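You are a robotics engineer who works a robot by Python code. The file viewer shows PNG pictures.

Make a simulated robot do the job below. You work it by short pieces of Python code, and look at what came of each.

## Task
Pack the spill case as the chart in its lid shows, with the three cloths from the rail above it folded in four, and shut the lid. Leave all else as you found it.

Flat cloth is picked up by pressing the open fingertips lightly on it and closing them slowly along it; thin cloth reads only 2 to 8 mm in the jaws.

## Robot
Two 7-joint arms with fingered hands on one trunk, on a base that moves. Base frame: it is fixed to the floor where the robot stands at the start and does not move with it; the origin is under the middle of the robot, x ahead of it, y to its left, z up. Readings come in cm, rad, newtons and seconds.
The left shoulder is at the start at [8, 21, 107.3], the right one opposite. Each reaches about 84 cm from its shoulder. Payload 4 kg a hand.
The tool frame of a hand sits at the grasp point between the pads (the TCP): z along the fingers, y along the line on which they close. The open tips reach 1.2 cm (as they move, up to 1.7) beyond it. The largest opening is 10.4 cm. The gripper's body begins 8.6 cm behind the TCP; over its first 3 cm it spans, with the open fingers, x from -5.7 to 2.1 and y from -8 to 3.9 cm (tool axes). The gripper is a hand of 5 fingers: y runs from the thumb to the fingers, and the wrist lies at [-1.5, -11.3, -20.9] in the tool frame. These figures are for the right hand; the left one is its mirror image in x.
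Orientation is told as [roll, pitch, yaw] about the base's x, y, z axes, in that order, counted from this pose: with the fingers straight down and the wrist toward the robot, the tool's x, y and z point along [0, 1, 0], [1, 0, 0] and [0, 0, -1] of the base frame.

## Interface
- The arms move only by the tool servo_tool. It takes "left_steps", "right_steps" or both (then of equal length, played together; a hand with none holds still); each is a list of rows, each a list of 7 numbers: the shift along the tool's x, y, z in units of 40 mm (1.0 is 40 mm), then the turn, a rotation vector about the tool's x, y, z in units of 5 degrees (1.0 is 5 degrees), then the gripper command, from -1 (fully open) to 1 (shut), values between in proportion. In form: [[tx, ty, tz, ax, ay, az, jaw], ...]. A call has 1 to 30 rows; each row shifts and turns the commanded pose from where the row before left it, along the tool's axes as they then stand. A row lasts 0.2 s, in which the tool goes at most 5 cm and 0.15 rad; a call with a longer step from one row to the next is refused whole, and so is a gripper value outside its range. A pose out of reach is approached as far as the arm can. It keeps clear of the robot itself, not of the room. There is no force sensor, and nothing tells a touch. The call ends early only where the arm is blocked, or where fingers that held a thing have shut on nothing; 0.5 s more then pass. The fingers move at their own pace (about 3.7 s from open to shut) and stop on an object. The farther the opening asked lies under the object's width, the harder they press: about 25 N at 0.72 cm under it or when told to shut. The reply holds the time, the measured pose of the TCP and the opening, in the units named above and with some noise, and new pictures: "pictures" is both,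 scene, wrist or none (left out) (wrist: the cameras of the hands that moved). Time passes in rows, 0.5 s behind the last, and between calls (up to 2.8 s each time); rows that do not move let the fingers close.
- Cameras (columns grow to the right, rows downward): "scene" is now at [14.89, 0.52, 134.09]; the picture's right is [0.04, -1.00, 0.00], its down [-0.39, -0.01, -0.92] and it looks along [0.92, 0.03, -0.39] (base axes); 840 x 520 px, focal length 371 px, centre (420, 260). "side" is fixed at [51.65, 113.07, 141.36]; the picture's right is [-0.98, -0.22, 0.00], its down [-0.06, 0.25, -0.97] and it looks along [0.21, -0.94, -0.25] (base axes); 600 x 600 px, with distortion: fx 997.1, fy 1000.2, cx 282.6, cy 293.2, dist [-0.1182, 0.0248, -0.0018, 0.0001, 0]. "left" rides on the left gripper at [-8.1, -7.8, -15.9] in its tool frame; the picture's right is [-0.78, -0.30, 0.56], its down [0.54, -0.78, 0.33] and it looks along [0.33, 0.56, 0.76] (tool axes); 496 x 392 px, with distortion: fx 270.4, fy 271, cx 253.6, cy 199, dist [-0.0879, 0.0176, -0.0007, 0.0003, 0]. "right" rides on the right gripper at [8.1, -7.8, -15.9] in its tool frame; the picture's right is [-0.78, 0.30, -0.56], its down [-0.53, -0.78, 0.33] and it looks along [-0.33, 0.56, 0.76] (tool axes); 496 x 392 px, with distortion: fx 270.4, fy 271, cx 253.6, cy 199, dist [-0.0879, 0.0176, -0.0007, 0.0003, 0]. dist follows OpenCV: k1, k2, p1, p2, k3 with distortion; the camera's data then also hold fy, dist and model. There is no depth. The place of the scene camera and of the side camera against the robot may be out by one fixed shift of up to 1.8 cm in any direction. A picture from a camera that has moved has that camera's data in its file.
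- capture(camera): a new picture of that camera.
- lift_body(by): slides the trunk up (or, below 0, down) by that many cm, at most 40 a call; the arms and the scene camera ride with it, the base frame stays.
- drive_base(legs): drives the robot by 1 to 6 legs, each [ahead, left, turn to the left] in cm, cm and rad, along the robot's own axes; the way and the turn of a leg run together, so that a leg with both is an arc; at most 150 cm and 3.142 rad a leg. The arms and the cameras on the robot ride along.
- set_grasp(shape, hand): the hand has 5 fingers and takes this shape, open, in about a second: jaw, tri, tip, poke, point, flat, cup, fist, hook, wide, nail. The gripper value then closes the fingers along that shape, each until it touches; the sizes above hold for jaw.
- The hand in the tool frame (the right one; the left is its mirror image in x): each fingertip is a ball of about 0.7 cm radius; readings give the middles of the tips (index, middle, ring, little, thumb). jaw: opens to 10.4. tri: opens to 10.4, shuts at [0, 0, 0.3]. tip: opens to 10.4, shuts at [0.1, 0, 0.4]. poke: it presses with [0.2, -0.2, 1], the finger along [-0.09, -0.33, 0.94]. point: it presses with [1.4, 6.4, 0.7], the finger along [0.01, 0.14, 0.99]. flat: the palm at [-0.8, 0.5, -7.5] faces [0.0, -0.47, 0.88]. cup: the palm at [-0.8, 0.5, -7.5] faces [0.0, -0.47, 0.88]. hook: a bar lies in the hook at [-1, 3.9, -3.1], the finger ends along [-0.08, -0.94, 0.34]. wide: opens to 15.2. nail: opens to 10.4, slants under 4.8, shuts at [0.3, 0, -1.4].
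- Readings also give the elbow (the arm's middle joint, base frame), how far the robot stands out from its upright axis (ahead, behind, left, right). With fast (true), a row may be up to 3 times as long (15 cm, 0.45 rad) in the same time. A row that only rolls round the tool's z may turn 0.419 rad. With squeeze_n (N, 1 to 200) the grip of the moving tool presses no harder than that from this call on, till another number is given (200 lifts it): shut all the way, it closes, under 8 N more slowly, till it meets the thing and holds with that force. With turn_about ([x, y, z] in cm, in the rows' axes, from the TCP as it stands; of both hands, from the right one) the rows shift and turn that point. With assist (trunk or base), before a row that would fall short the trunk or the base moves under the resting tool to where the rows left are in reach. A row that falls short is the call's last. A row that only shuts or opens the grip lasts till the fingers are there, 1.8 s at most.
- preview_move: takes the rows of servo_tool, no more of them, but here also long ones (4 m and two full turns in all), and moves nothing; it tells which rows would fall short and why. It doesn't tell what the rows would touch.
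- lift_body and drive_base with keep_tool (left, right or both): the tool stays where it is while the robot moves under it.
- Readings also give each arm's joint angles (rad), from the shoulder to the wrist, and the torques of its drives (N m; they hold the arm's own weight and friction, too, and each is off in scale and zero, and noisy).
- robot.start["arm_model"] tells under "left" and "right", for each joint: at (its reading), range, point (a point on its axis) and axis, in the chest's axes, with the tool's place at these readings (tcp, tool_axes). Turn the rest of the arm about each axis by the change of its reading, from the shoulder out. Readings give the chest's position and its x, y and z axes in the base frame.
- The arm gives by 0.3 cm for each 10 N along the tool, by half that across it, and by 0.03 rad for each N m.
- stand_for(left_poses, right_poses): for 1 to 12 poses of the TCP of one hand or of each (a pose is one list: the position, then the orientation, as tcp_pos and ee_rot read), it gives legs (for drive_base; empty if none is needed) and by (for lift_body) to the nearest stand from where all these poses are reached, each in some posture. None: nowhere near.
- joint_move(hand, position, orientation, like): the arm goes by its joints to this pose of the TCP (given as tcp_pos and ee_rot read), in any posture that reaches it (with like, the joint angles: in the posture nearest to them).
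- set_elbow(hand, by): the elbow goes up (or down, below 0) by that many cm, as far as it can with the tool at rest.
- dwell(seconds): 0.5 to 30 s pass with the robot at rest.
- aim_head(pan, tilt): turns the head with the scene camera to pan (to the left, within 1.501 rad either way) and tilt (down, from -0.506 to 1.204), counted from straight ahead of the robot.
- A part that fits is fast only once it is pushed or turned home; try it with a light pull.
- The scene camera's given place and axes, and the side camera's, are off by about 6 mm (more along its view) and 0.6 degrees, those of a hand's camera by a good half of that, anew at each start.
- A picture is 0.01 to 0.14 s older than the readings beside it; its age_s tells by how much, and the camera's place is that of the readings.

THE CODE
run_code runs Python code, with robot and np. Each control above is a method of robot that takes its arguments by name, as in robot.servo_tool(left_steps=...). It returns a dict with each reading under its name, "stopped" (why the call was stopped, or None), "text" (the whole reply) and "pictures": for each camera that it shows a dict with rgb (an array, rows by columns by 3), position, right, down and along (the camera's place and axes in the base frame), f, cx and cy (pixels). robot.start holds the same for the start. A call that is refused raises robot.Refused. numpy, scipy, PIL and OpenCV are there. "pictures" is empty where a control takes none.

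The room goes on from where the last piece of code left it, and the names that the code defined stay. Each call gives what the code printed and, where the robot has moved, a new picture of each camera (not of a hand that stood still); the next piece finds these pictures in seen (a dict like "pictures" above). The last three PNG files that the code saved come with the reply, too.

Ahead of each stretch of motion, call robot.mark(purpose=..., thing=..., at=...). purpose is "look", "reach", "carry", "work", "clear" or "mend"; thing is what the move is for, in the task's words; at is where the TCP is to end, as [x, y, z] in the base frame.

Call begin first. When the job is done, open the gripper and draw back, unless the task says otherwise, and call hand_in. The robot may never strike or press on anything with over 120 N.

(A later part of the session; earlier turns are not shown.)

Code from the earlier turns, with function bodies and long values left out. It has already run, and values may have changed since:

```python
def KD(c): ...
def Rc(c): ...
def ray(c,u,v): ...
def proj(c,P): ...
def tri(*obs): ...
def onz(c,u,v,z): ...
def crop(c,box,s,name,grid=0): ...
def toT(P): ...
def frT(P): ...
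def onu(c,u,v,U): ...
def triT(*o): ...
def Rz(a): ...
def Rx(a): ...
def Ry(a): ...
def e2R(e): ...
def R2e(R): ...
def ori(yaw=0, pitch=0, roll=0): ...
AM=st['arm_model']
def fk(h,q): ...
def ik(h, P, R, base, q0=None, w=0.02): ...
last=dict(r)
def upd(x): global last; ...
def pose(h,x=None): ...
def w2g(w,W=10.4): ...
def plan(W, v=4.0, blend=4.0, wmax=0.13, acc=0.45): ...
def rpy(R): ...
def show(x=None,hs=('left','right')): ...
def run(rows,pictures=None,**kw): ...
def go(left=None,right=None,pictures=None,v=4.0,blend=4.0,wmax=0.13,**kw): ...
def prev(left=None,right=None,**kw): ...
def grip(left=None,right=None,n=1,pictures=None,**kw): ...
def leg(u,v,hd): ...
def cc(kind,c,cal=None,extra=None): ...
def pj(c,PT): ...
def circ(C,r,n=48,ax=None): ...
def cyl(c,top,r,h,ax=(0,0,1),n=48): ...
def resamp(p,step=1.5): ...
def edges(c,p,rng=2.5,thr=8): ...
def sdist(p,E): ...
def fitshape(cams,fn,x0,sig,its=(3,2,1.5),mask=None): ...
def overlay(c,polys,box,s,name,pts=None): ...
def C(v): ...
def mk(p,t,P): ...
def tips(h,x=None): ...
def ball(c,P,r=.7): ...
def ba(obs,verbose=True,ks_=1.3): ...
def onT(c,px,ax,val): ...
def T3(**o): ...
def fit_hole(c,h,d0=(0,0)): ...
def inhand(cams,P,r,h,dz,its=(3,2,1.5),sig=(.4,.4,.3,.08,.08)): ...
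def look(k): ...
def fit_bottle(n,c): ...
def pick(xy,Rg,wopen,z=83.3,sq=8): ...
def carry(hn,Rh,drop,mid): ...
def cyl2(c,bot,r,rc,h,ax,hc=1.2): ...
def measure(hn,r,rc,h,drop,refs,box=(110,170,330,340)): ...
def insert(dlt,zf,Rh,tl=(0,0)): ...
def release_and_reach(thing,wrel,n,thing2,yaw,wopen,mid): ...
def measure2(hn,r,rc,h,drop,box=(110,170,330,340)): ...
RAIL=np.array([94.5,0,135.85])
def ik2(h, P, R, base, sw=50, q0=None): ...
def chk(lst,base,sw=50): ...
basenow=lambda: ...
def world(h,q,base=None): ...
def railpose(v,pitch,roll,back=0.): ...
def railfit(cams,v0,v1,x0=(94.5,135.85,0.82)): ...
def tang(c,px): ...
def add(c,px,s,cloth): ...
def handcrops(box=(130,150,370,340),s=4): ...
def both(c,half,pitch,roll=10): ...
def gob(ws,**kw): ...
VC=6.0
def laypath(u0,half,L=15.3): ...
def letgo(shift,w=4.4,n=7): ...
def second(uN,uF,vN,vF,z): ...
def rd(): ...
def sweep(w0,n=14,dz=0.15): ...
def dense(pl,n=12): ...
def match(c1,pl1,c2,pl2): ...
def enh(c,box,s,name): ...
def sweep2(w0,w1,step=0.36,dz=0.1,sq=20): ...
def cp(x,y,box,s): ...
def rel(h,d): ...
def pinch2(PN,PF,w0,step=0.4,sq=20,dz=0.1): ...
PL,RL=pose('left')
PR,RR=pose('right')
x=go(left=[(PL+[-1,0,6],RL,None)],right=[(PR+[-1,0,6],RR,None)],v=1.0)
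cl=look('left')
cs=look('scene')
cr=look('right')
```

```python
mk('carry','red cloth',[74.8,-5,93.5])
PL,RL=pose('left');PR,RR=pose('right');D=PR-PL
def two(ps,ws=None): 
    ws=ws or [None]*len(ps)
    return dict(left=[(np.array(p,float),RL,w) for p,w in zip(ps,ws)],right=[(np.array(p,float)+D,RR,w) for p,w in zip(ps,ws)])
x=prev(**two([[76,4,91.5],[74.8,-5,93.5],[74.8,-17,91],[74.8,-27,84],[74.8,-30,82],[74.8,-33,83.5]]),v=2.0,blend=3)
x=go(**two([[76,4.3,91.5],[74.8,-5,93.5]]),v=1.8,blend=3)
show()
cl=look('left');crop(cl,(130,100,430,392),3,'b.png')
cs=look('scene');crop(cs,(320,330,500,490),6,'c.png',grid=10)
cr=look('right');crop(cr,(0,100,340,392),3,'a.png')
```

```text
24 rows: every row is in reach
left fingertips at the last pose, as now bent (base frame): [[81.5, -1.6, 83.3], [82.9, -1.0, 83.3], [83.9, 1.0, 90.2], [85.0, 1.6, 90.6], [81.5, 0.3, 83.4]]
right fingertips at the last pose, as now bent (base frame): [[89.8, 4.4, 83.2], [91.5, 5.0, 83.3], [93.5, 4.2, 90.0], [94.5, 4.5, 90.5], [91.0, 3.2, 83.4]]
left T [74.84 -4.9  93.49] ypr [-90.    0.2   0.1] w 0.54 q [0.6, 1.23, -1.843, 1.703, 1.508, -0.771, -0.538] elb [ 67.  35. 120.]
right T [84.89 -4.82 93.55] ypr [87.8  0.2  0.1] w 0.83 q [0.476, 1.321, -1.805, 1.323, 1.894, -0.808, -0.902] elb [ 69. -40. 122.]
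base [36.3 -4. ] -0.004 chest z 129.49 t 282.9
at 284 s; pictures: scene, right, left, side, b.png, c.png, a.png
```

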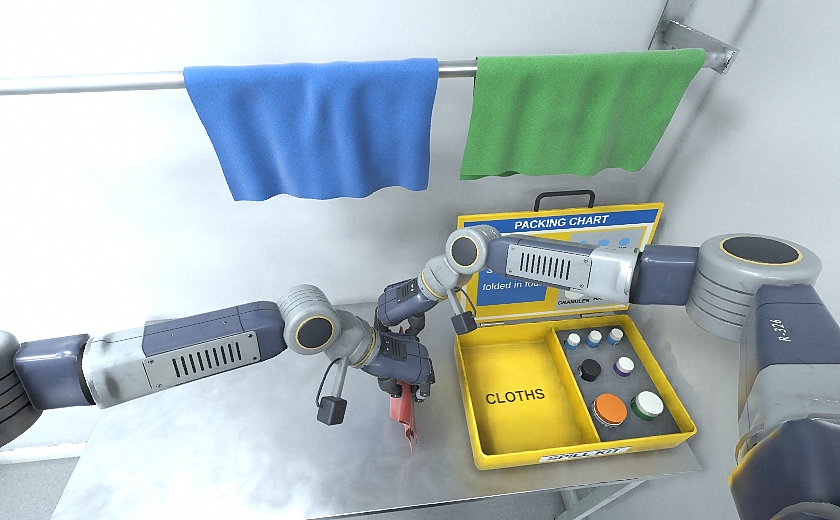

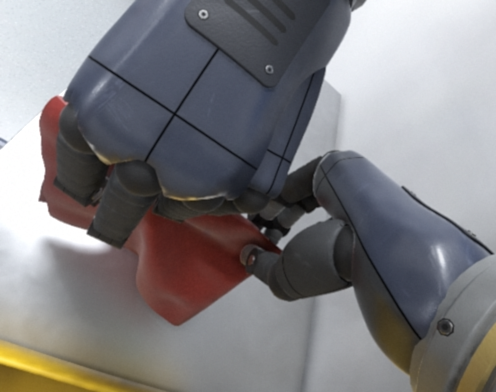

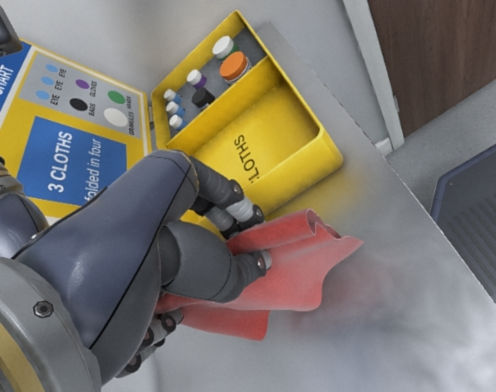

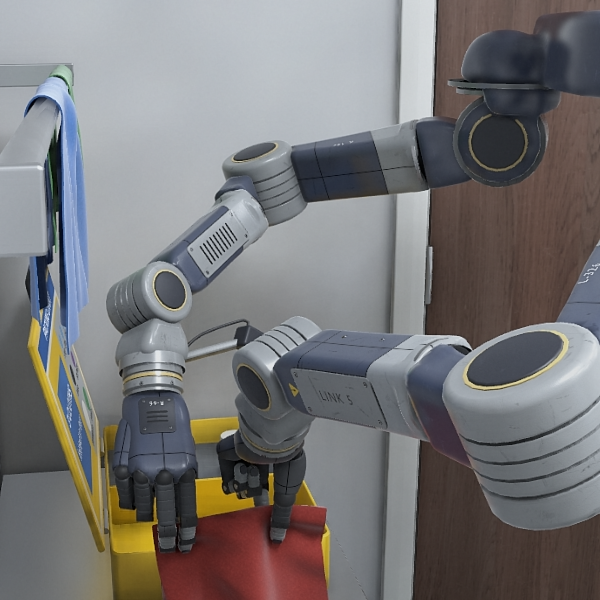

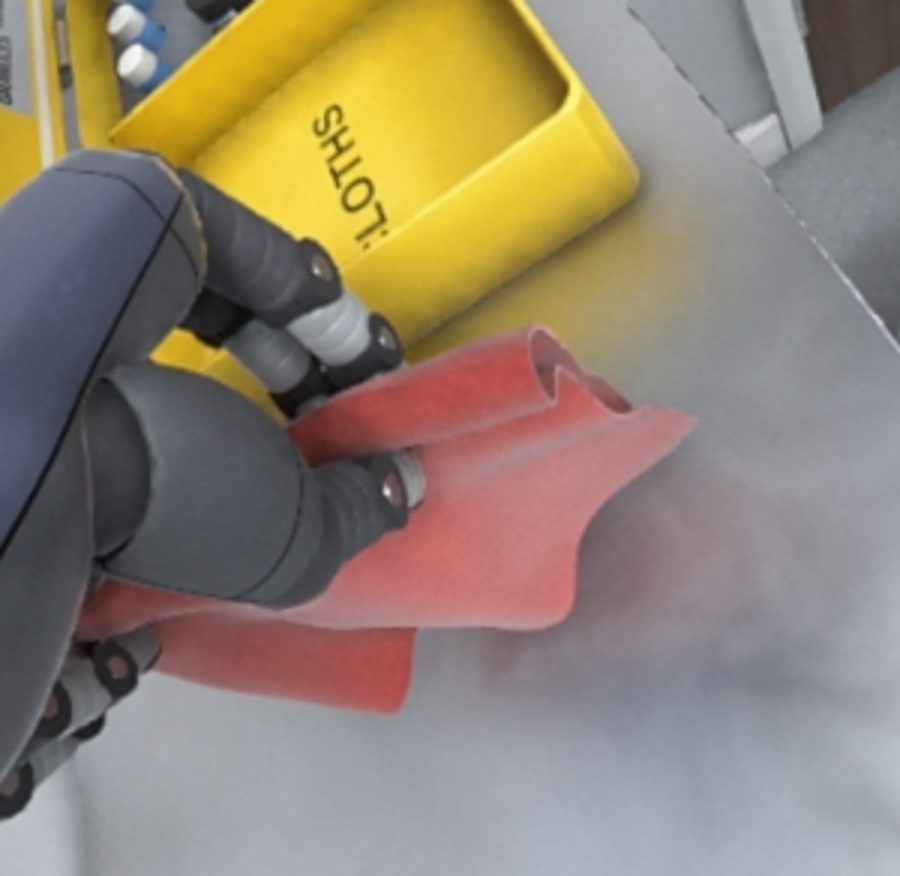

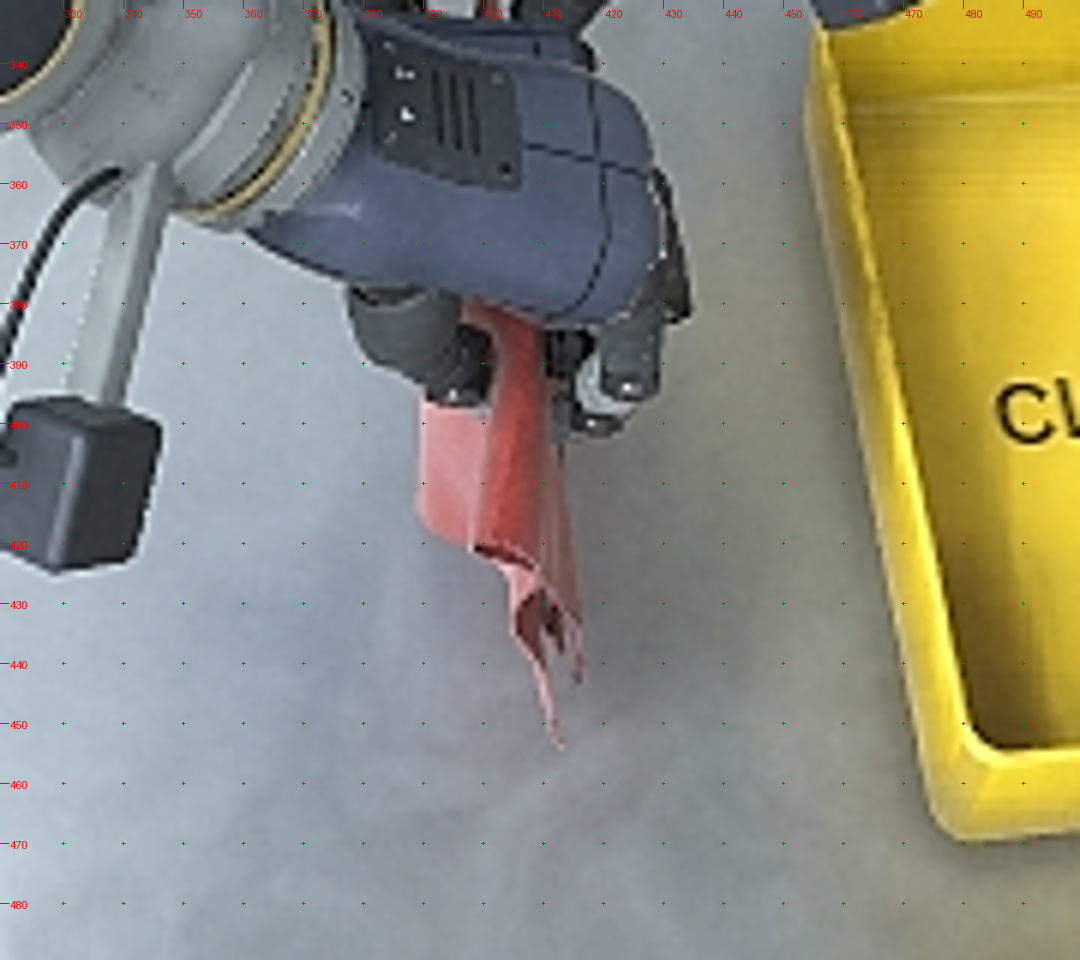

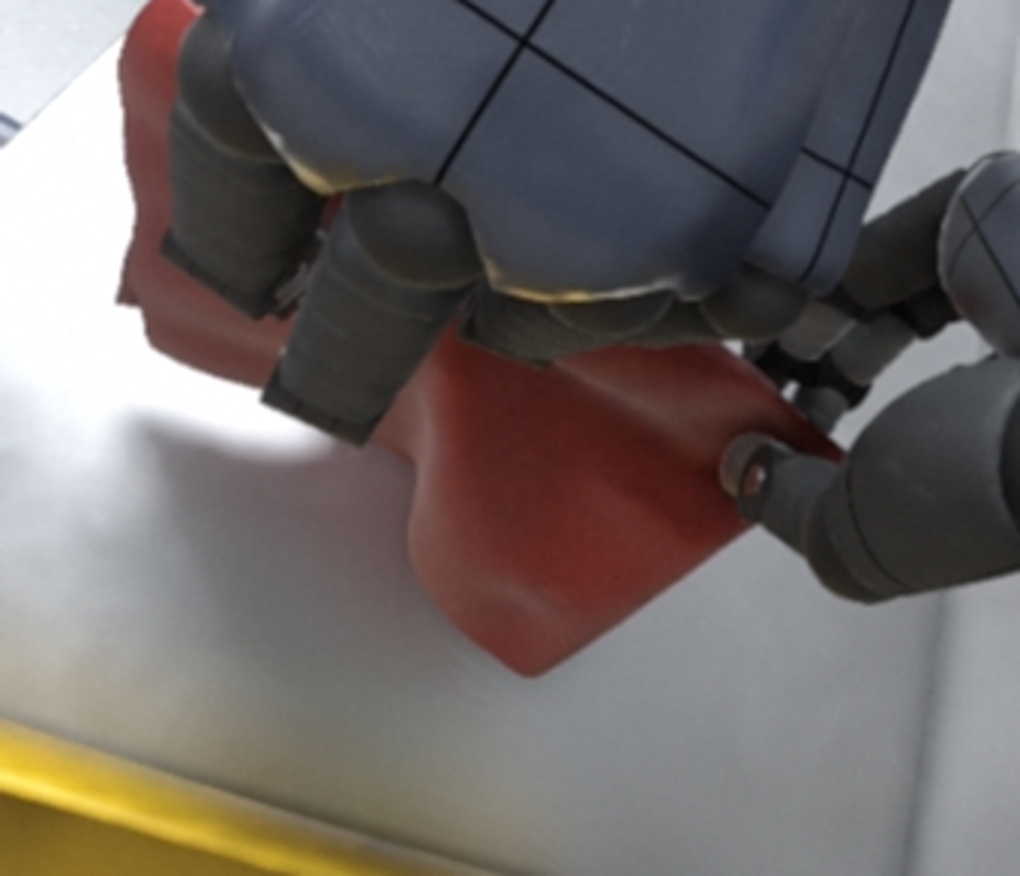

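```python
print(triT((cs,413,454.5),(cl,362.3,240)))
print(x['right_joint angles'],[ (j['range']) for j in robot.start['arm_model']['right']['joints']] if 'joints' in robot.start['arm_model']['right'] else robot.start['arm_model']['right'].keys())
```

```text
(array([69.3, -5.3, 82.3]), [0.16, 0.16])
[0.476, 1.321, -1.805, 1.323, 1.894, -0.808, -0.902] dict_keys(['at', 'range', 'point', 'axis', 'slides', 'tcp', 'tool_axes'])
at 284 s; pictures: none, as the robot has not moved
```

```python
def swivel(h,q):
    a,b,pts=fk(h,q);sg=1 if h=='left' else -1
    a=pts[5]-pts[1];a/=np.linalg.norm(a);e=pts[3]-pts[1];dn=np.array([0,0,-1.]);dn-=a*(dn@a);dn/=np.linalg.norm(dn);o=np.cross(dn,a)*-sg
    return np.degrees(np.arctan2(e@o,e@dn))
qR=np.array(last['right_joint angles']);qL=np.array(last['left_joint angles'])
print(swivel('right',qR),swivel('left',qL),AM['right']['range'])
print('earlier',swivel('right',np.array([0.061, 1.129, -1.717, 0.838, 1.918, -0.735, -1.038])),swivel('right',np.array([-0.093, 1.011, -1.587, 0.517, 2.012, -0.757, -1.311])))
b=basenow()
for cz in (129.5,134):
  for sw in (80,100,120,140):
    print('cz',cz,'sw',sw)
    for p in ([84.9,-17,91],[84.9,-23,87.5],[84.9,-30,82],[84.9,-33,83.5]):
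        q,e,pts,s_=ik2('right',np.array(p),RR,(b[0],b[1],b[2],cz),sw,q0=qR);print('   ',p,round(e,2),q.round(2),pts[3].round(0),round(s_))
```

```text
91.542681560268 84.79146951997625 [[-1.8675, 1.8675], [-1.15192, 2.16421], [-2.56563, 2.56563], [0.03491, 2.56563], [-2.86234, 2.86234], [-2.00713, 2.00713], [-3.00197, 3.00197]]
earlier 86.58833406465683 81.78622350527594
cz 129.5 sw 80
    [84.9, -17, 91] 0.0 [ 0.78  1.15 -1.69  1.28  1.81 -1.04 -1.2 ] [ 62. -46. 118.] 80
    [84.9, -23, 87.5] 0.0 [ 0.87  1.1  -1.7   1.16  1.85 -1.09 -1.42] [ 60. -47. 116.] 80
    [84.9, -30, 82] 0.0 [ 0.89  1.02 -1.67  0.89  1.89 -1.16 -1.72] [ 58. -46. 114.] 80
    [84.9, -33, 83.5] 0.0 [ 0.93  1.05 -1.65  0.87  1.89 -1.23 -1.75] [ 58. -47. 115.] 80
cz 129.5 sw 100
    [84.9, -17, 91] 0.0 [ 0.72  1.35 -1.95  1.28  2.15 -0.85 -1.3 ] [ 65. -46. 124.] 100
    [84.9, -23, 87.5] 0.0 [ 0.81  1.28 -1.97  1.16  2.19 -0.92 -1.51] [ 62. -47. 122.] 100
    [84.9, -30, 82] 0.0 [ 0.85  1.16 -1.97  0.89  2.24 -1.03 -1.79] [ 61. -47. 118.] 100
    [84.9, -33, 83.5] 0.0 [ 0.89  1.19 -1.95  0.87  2.24 -1.1  -1.83] [ 60. -48. 119.] 100
cz 129.5 sw 120
    [84.9, -17, 91] 0.0 [ 0.62  1.53 -2.22  1.28  2.58 -0.7  -1.52] [ 67. -44. 130.] 120
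    [84.9, -23, 87.5] 0.0 [ 0.71  1.45 -2.24  1.16  2.61 -0.79 -1.7 ] [ 65. -46. 127.] 120
    [84.9, -30, 82] 0.0 [ 0.77  1.29 -2.26  0.89  2.63 -0.93 -1.93] [ 64. -47. 123.] 120
    [84.9, -33, 83.5] 0.0 [ 0.82  1.32 -2.24  0.87  2.62 -1.01 -1.96] [ 63. -48. 123.] 120
cz 129.5 sw 140
    [84.9, -17, 91] 0.0 [ 0.55  1.61 -2.36  1.28  2.84 -0.66 -1.67] [ 69. -42. 132.] 130
    [84.9, -23, 87.5] 0.0 [ 0.65  1.52 -2.39  1.16  2.84 -0.75 -1.82] [ 67. -44. 129.] 130
    [84.9, -30, 82] 0.0 [ 0.71  1.35 -2.4   0.89  2.84 -0.9  -2.02] [ 65. -46. 124.] 130
    [84.9, -33, 83.5] 0.0 [ 0.76  1.38 -2.4   0.87  2.84 -0.97 -2.05] [ 64. -47. 125.] 131
cz 134 sw 80
    [84.9, -17, 91] 0.0 [ 0.75  1.08 -1.72  1.18  1.81 -0.99 -1.3 ] [ 62. -45. 120.] 80
    [84.9, -23, 87.5] 0.0 [ 0.82  1.02 -1.72  1.04  1.85 -1.05 -1.52] [ 60. -45. 119.] 80
    [84.9, -30, 82] 0.0 [ 0.81  0.95 -1.65  0.71  1.91 -1.14 -1.84] [ 59. -44. 117.] 80
    [84.9, -33, 83.5] 0.0 [ 0.85  0.98 -1.63  0.7   1.91 -1.2  -1.88] [ 59. -45. 117.] 80
cz 134 sw 100
    [84.9, -17, 91] 0.0 [ 0.69  1.26 -1.99  1.18  2.16 -0.81 -1.4 ] [ 65. -45. 126.] 100
    [84.9, -23, 87.5] 0.0 [ 0.77  1.19 -2.    1.04  2.21 -0.89 -1.61] [ 63. -46. 124.] 100
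    [84.9, -30, 82] 0.0 [ 0.77  1.07 -1.96  0.71  2.27 -1.03 -1.91] [ 62. -45. 120.] 100
    [84.9, -33, 83.5] 0.0 [ 0.82  1.1  -1.94  0.7   2.26 -1.1  -1.94] [ 61. -46. 121.] 100
cz 134 sw 120
    [84.9, -17, 91] 0.0 [ 0.58  1.43 -2.26  1.18  2.61 -0.68 -1.6 ] [ 68. -43. 131.] 120
    [84.9, -23, 87.5] 0.0 [ 0.67  1.33 -2.27  1.04  2.63 -0.78 -1.79] [ 66. -45. 128.] 120
    [84.9, -30, 82] 0.0 [ 0.7   1.17 -2.26  0.71  2.66 -0.96 -2.02] [ 64. -45. 124.] 120
    [84.9, -33, 83.5] 0.0 [ 0.75  1.2  -2.25  0.7   2.64 -1.02 -2.04] [ 64. -46. 124.] 120
cz 134 sw 140
    [84.9, -17, 91] 0.0 [ 0.52  1.49 -2.38  1.18  2.84 -0.64 -1.73] [ 69. -41. 133.] 129
    [84.9, -23, 87.5] 0.0 [ 0.62  1.39 -2.4   1.04  2.84 -0.75 -1.89] [ 67. -44. 130.] 129
    [84.9, -30, 82] 0.0 [ 0.66  1.21 -2.39  0.71  2.84 -0.93 -2.09] [ 66. -44. 125.] 129
    [84.9, -33, 83.5] 0.0 [ 0.71  1.24 -2.4   0.7   2.84 -1.   -2.11] [ 65. -45. 126.] 130
at 284 s; pictures: none, as the robot has not moved
```

```python
mk('carry','red cloth',[75.6,-29.5,82.3])
x=go(**two([[75.4,-17,91.3],[75.6,-23.5,88],[75.6,-27,84.5],[75.6,-29.5,82.3]]),v=[2.2,1.6,1.2,1.0],blend=3)
show()
cl=look('left');crop(cl,(130,100,430,392),3,'b.png')
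cs=look('scene');crop(cs,(440,310,620,480),6,'c.png',grid=10)
cr=look('right');crop(cr,(0,100,340,392),3,'a.png')
```

```text
left T [ 75.63 -29.58  82.37] ypr [-90.    0.1   0. ] w 0.51 q [-0.393, 1.028, -1.566, 0.745, 1.555, -0.597, -0.602] elb [ 69.   9. 114.]
right T [ 85.71 -29.28  82.32] ypr [87.8  0.3  0.1] w 0.8 q [0.869, 1.082, -1.775, 0.909, 2.004, -1.108, -1.712] elb [ 60. -47. 116.]
base [36.3 -4. ] -0.004 chest z 129.51 t 288.4
at 288 s; pictures: scene, right, left, side, b.png, c.png, a.png
```

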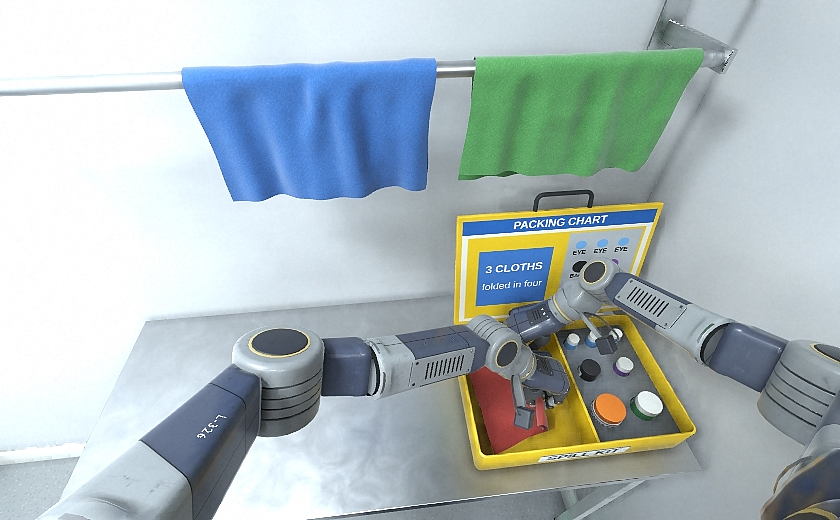

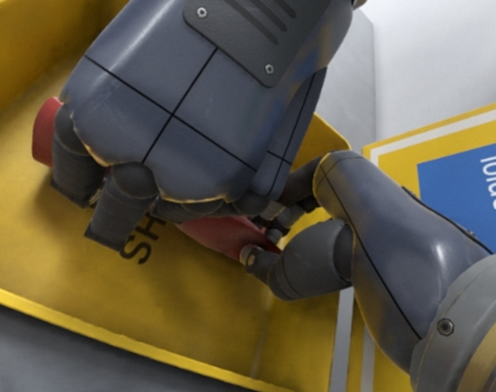

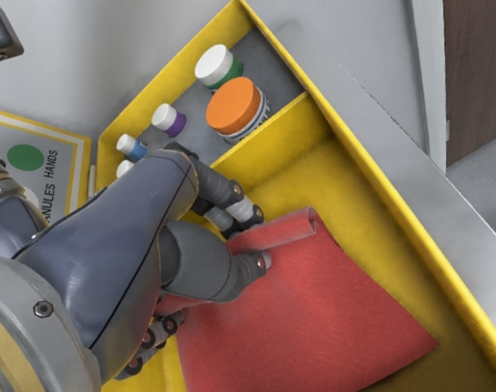

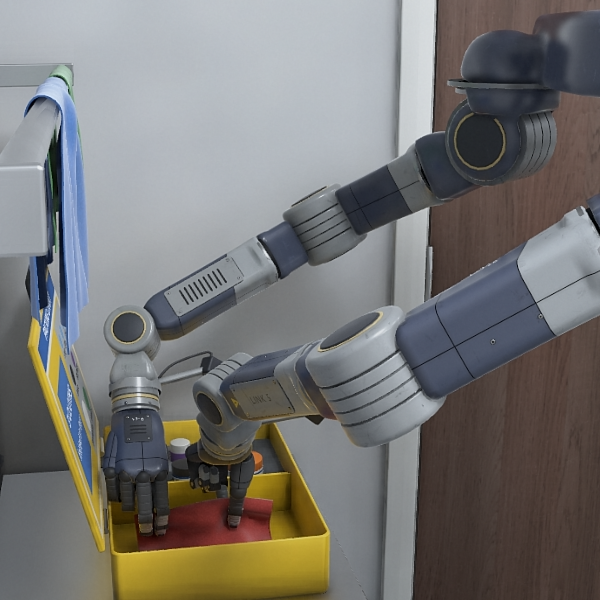

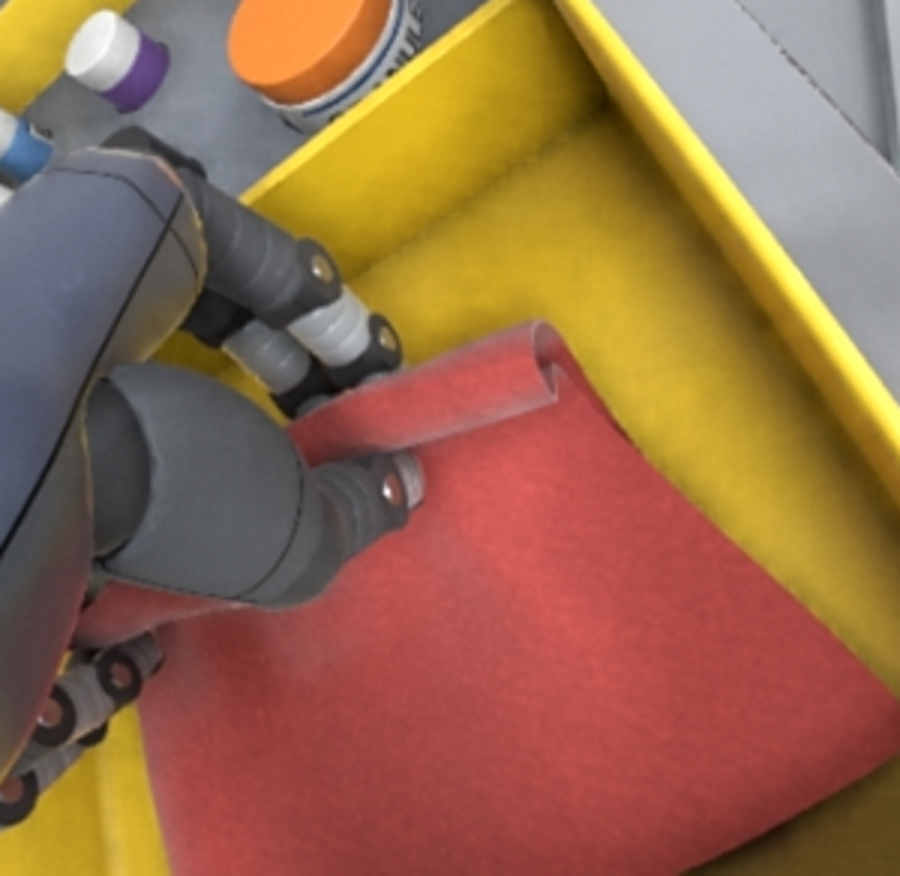

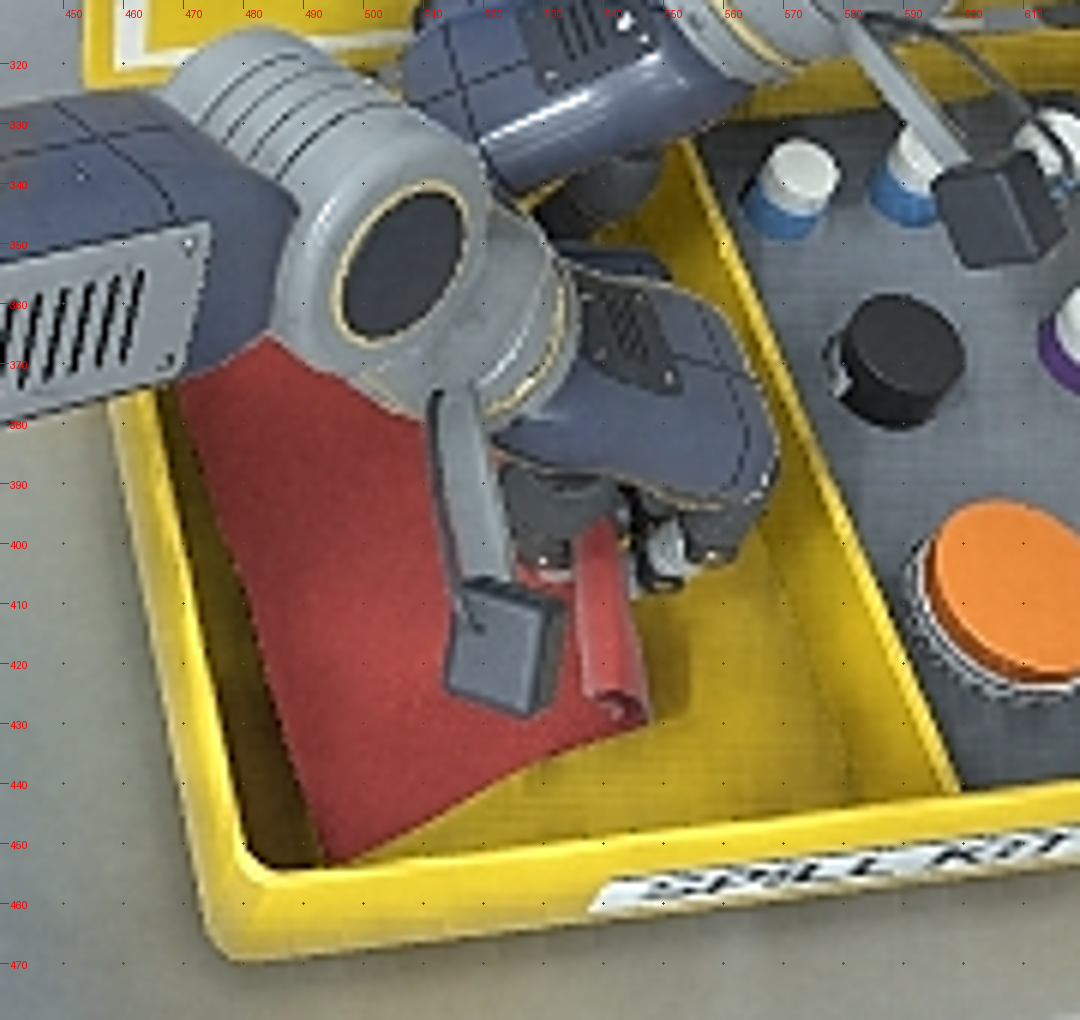

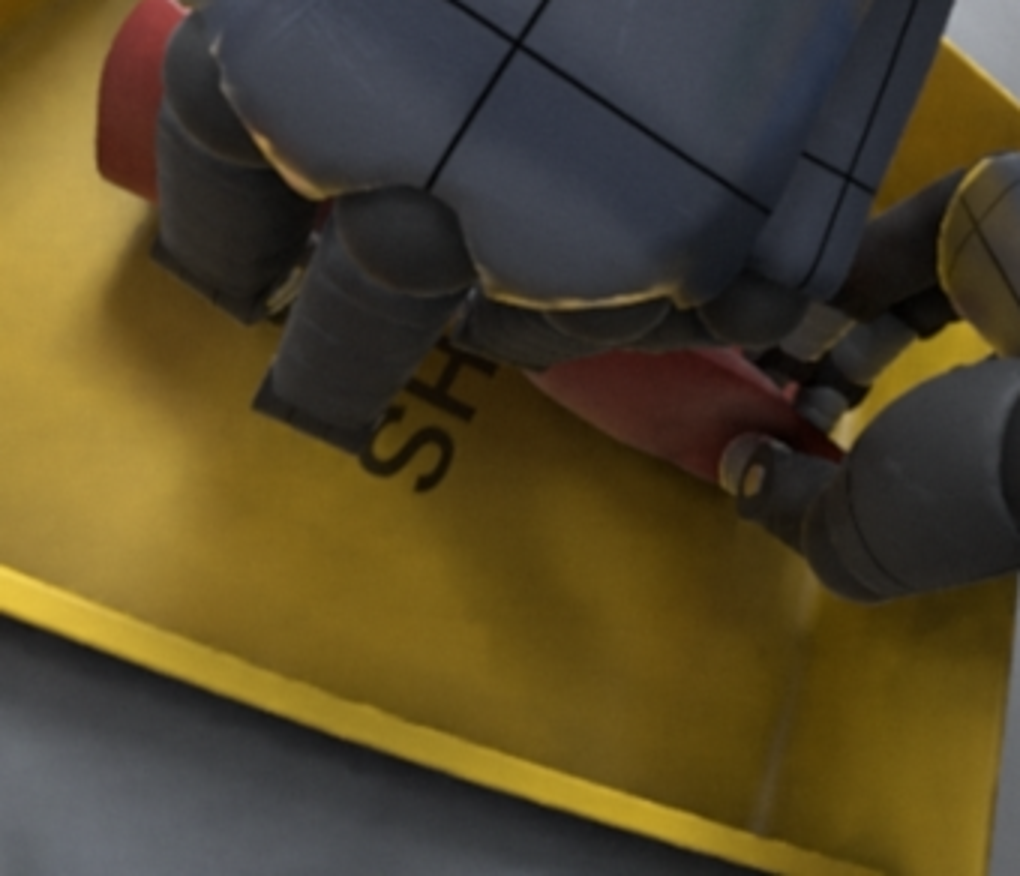

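```python
def wipe(dv=-3.0,w=2.8,up=9):
    rows={}
    st=[(0,0,1.2),(.1,0,1.8),(.2,0,2.4),(.25,0,w),(.25,.2,w),(.2,.6,w),(0,1.6,w),(-.1,2.8,w),(-.3,up-5.2,w)]
    for h in('left','right'):
        rows[h]=[rel(h,[0,dv*a,b])+[0,0,0,w2g(c)] for a,b,c in st]
    return run(rows)
mk('clear','red cloth',[75.6,-31.5,91.3])
x=wipe()
show()
cl=look('left');crop(cl,(130,100,430,392),3,'b.png')
cs=look('scene');crop(cs,(440,310,620,480),6,'c.png',grid=10)
cr=look('right');crop(cr,(0,100,340,392),3,'a.png')
```

```text
left T [ 75.62 -31.33  91.43] ypr [-90.    0.2   0.1] w 2.82 q [-0.354, 1.213, -1.613, 0.922, 1.532, -0.702, -0.375] elb [ 71.   9. 119.]
right T [ 85.6  -31.09  91.38] ypr [87.8  0.2 -0. ] w 2.66 q [0.976, 1.264, -1.761, 1.115, 2.054, -1.192, -1.576] elb [ 58. -50. 121.]
base [36.3 -4. ] -0.004 chest z 129.59 t 291.1
at 291 s; pictures: scene, right, left, side, b.png, c.png, a.png
```

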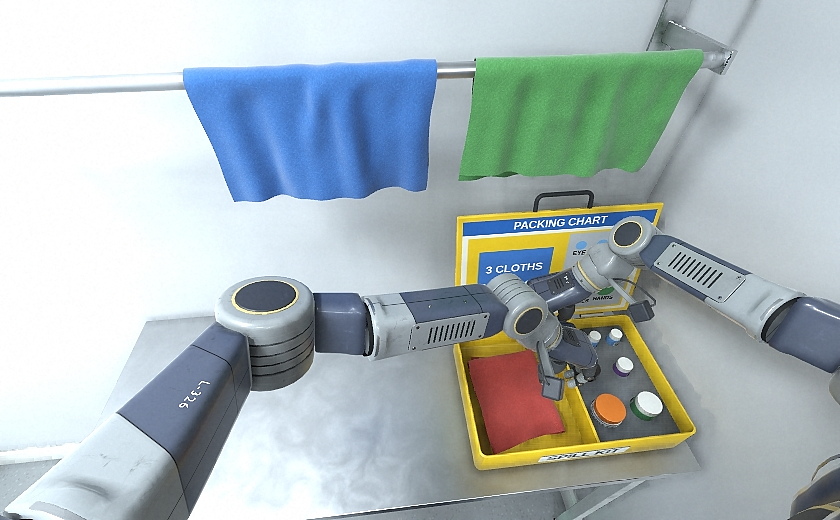

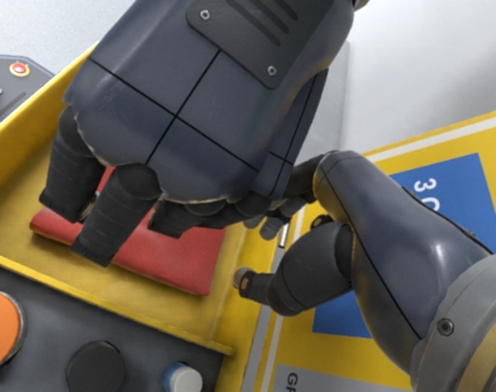

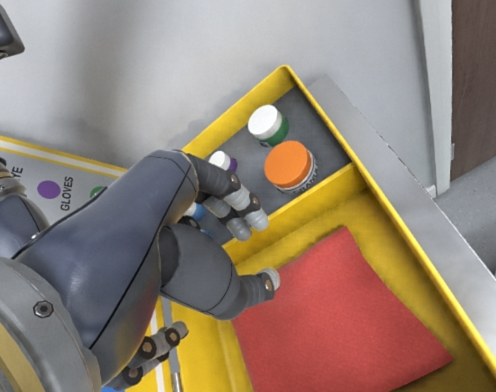

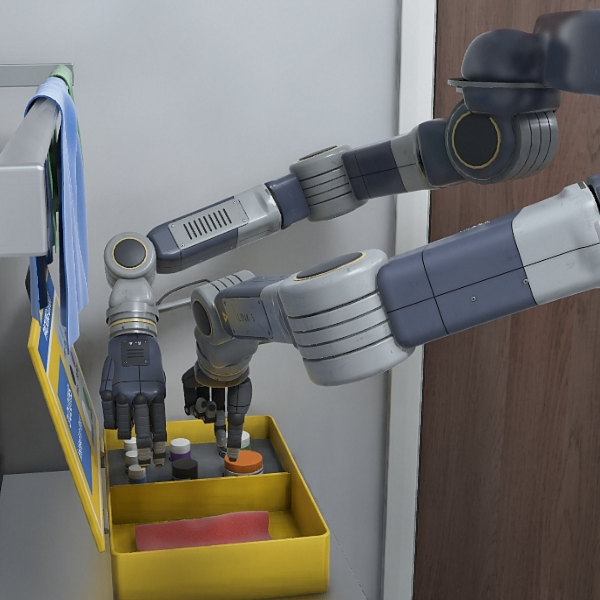

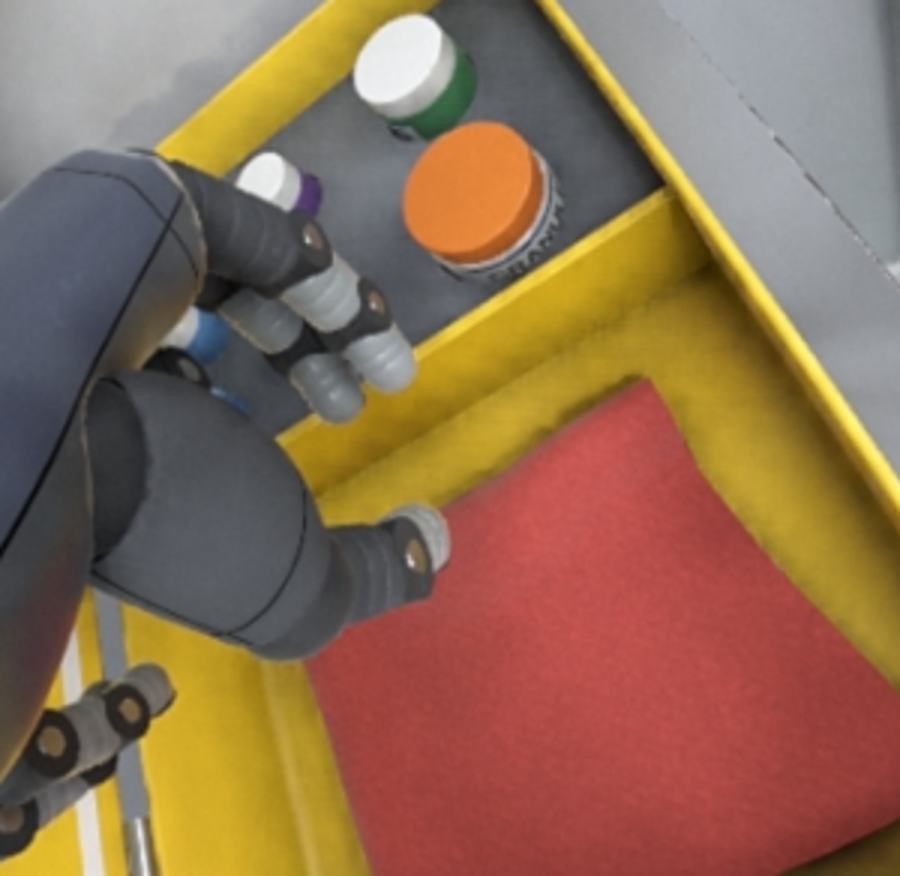

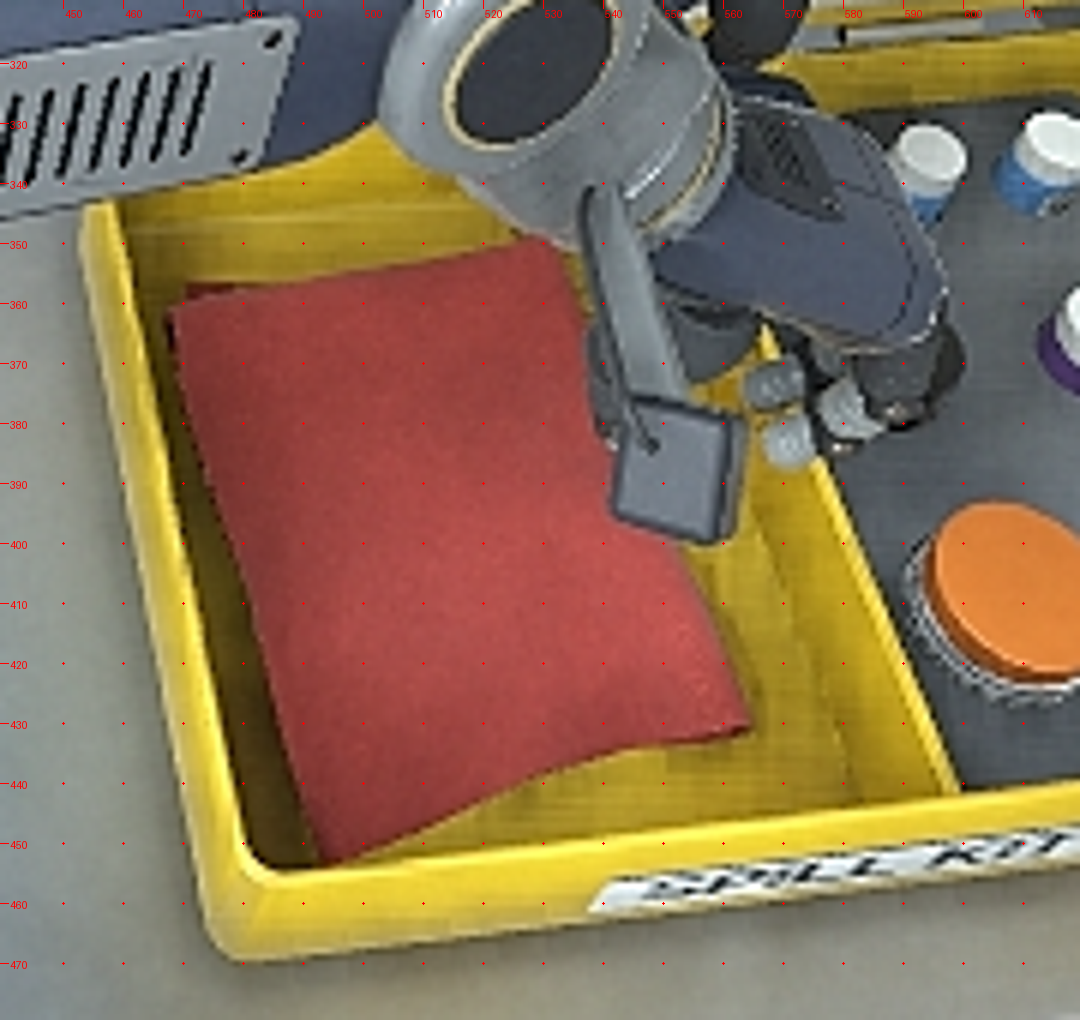

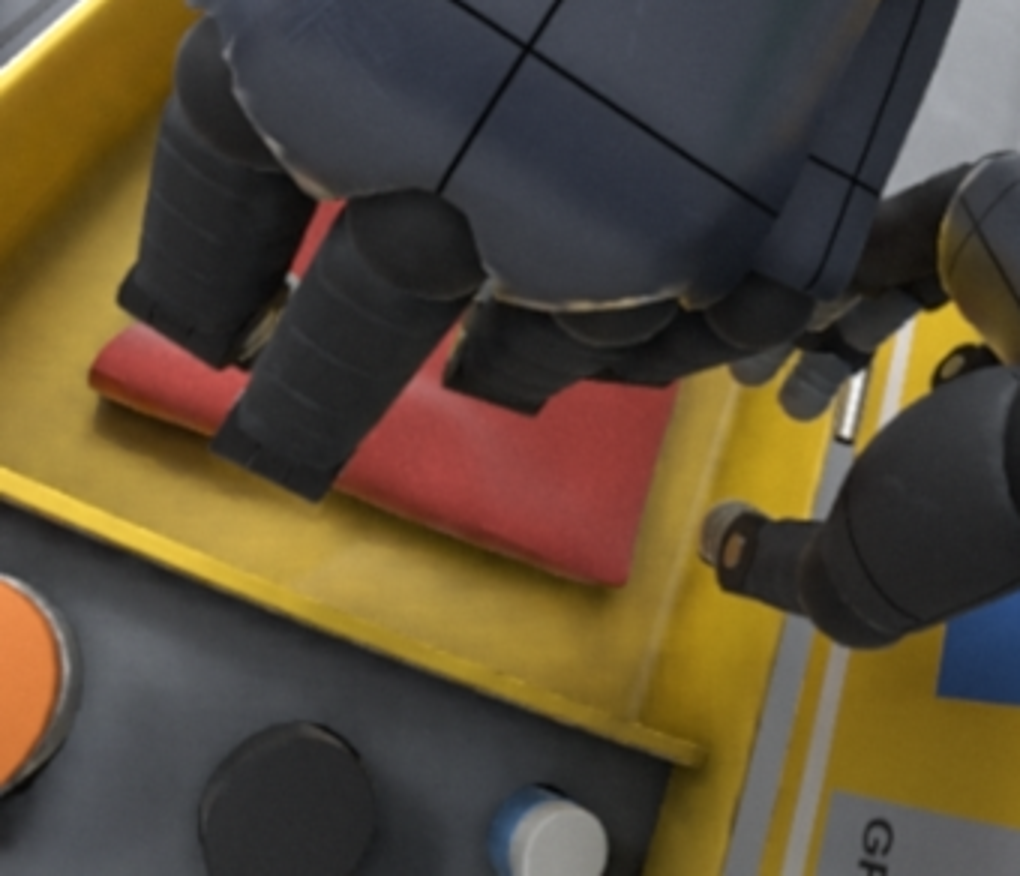

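```python
for p in [(493.5,453.5),(564.5,431),(467,361),(470.5,356.5),(529,349),(530,438.5),(479,407)]:
    print(p,onT(cs,p,2,79.2).round(1))
print(triT((cs,493.5,453.5),(cl,453,360)),triT((cs,564.5,430.5),(cl,346,226)))
crop(cl,(330,200,496,392),5,'b.png',grid=10)
crop(cs,(160,30,460,230),4,'c.png',grid=20)
sd=look('side');crop(sd,(0,50,160,370),4,'a.png',grid=20)
```

```text
(493.5, 453.5) [ 68.7 -19.8  79.2]
(564.5, 431) [ 71.1 -34.   79.2]
(467, 361) [ 87.3 -18.6  79.2]
(470.5, 356.5) [ 88.3 -19.6  79.2]
(529, 349) [ 88.7 -32.8  79.2]
(530, 438.5) [ 70.5 -27.2  79.2]
(479, 407) [ 77.2 -19.   79.2]
(array([ 68.9, -20.1,  78.2]), [0.05, 0.05]) (array([ 71. , -34. ,  79.8]), [0.14, 0.14])
at 291 s; pictures: b.png, c.png, a.png
```

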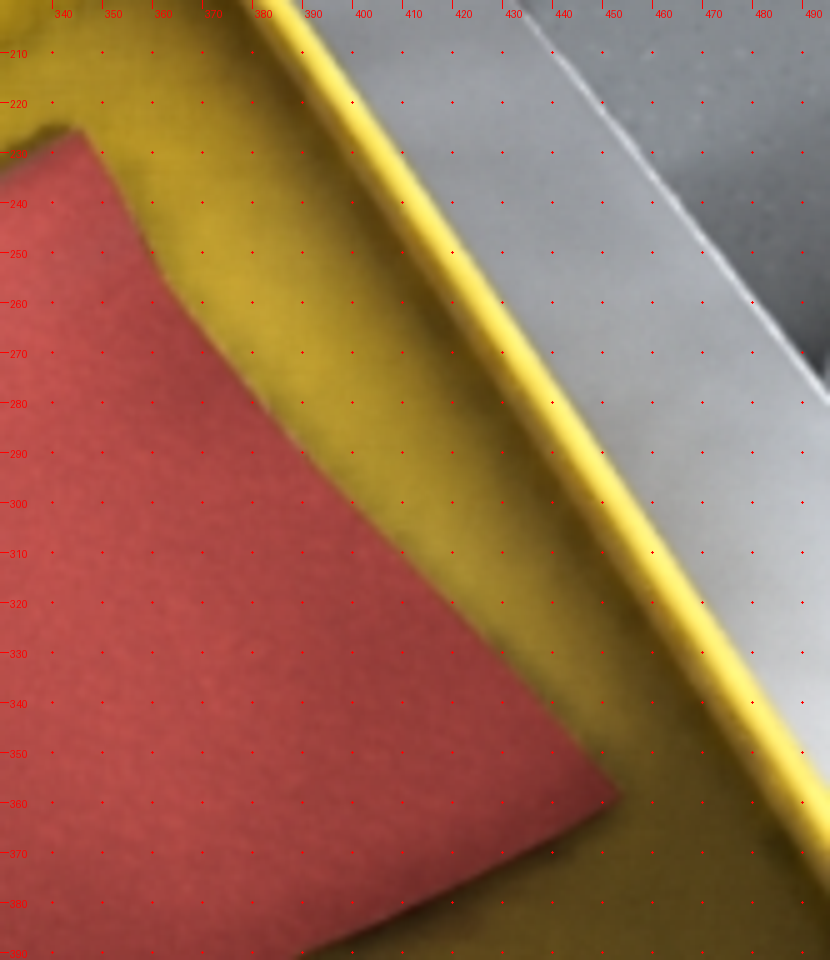

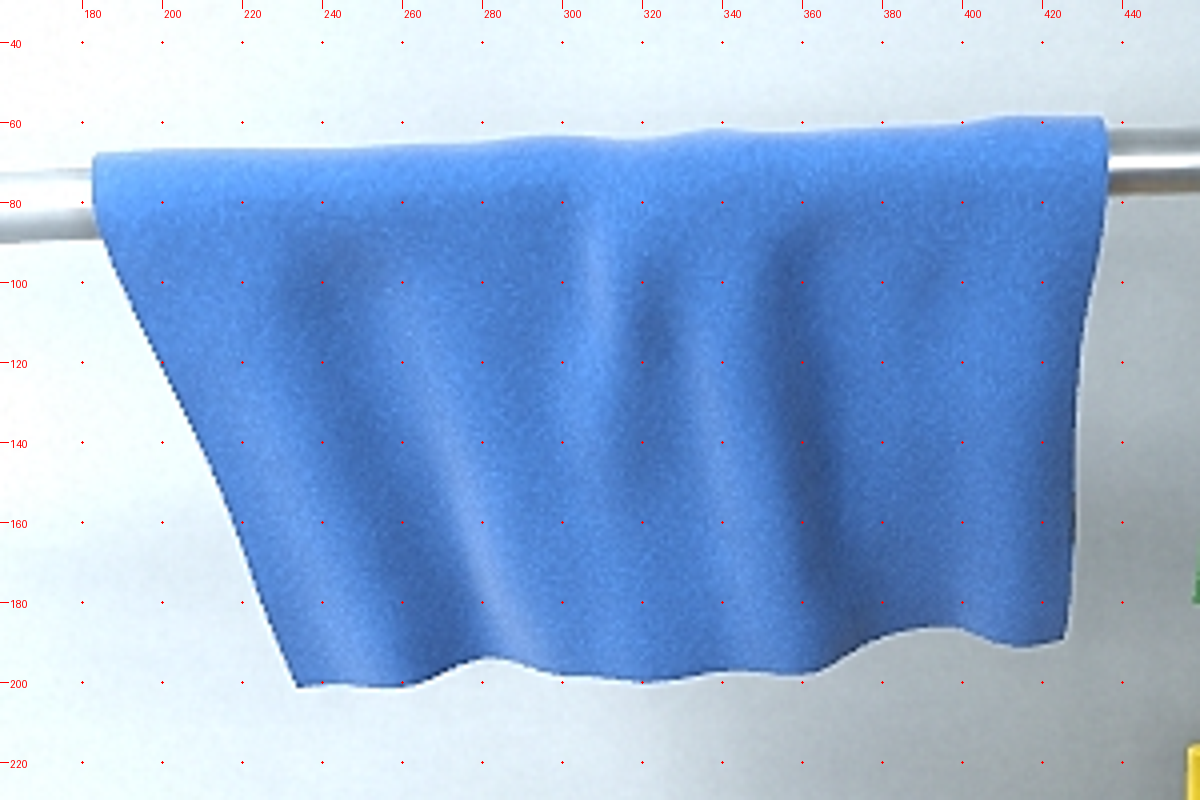

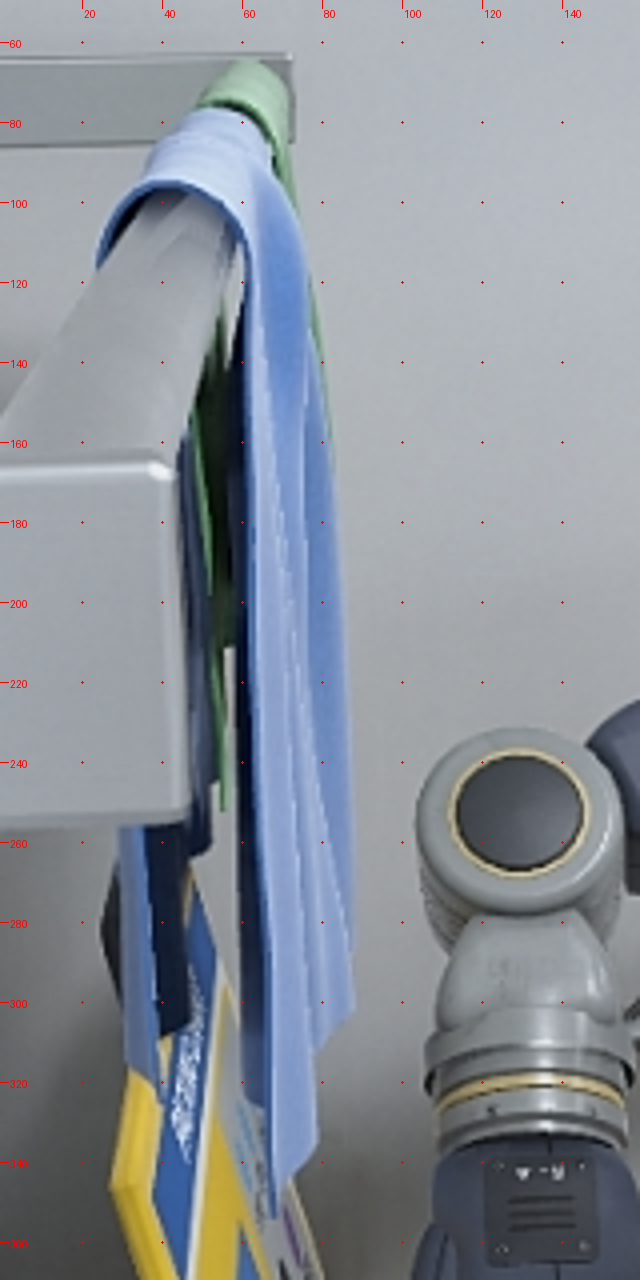

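```python
print(RAIL, VC)
def rp(h,v,pitch,back):
    P,R=railpose(v,pitch,-10 if h=='left' else 10,back)
    if h=='right': P=P+[-0.25,0,0]
    return P,R
b=basenow()
chk([('blue','left',*rp('left',13.8,45,0)),('blue','right',*rp('right',-9.15,40,0)),('hov','left',*rp('left',13.8,45,4.5)),('hov','right',*rp('right',-9.15,40,4.5))],(b[0],b[1],b[2],146.5))
WL=[(np.array([73,-15,100.]),ori(-70),4.4),(np.array([77,8,112.]),ori(-25,20,-5),4.4),(np.array([84,13.0,122.3]),ori(0,45,-10),4.4)]
WR=[(np.array([81,-24,100.]),ori(70),4.4),(np.array([80,-14,112.]),ori(25,20,5),4.4),(np.array([84,-9.9,122.3]),ori(0,40,10),4.4)]
x=prev(left=WL,right=WR,blend=8)
print(rp('left',13.8,45,4.5)[0],rp('right',-9.15,40,4.5)[0])
for p in [(182.5,78),(436.5,68),(233.5,201.5),(426,189)]: print(onT(cs,p,0,93.6).round(1))
```

```text
[ 94.5    0.   135.85] 6.0
  blue    l err 0.00 [ 1.05  0.9  -1.31  2.03  0.16 -0.85  0.87] elb [ 54.  38. 128.] sw 50 reach 28.4
  blue    r err 0.00 [ 0.51  0.96 -1.2   1.94 -0.03 -1.23  1.06] elb [ 64. -39. 129.] sw 50 reach 30.6
  hov     l err 0.00 [ 1.1   0.94 -1.24  2.15  0.28 -0.96  0.83] elb [ 53.  39. 128.] sw 50 reach 25.0
  hov     r err 0.00 [ 0.51  1.01 -1.13  2.05  0.05 -1.37  1.01] elb [ 65. -39. 130.] sw 50 reach 27.6
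18 rows: every row is in reach
left fingertips at the last pose, as now bent (base frame): [[73.7, 45.1, 123.6], [73.2, 46.8, 123.4], [66.7, 46.9, 125.3], [65.9, 47.8, 125.6], [70.6, 44.8, 120.5]]
right fingertips at the last pose, as now bent (base frame): [[82.2, 26.0, 123.4], [83.0, 24.5, 123.2], [78.9, 19.8, 125.6], [79.1, 18.4, 125.9], [79.6, 23.9, 120.6]]
[ 91.33154271  14.59009921 139.01845729] [ 91.36974889  -9.94009921 139.28254961]
[ 93.6  16.6 136.6]
[ 93.6 -11.3 136.5]
[ 93.6  17.2 120. ]
[ 93.6 -10.2 119.9]
at 291 s; pictures: scene, side
```

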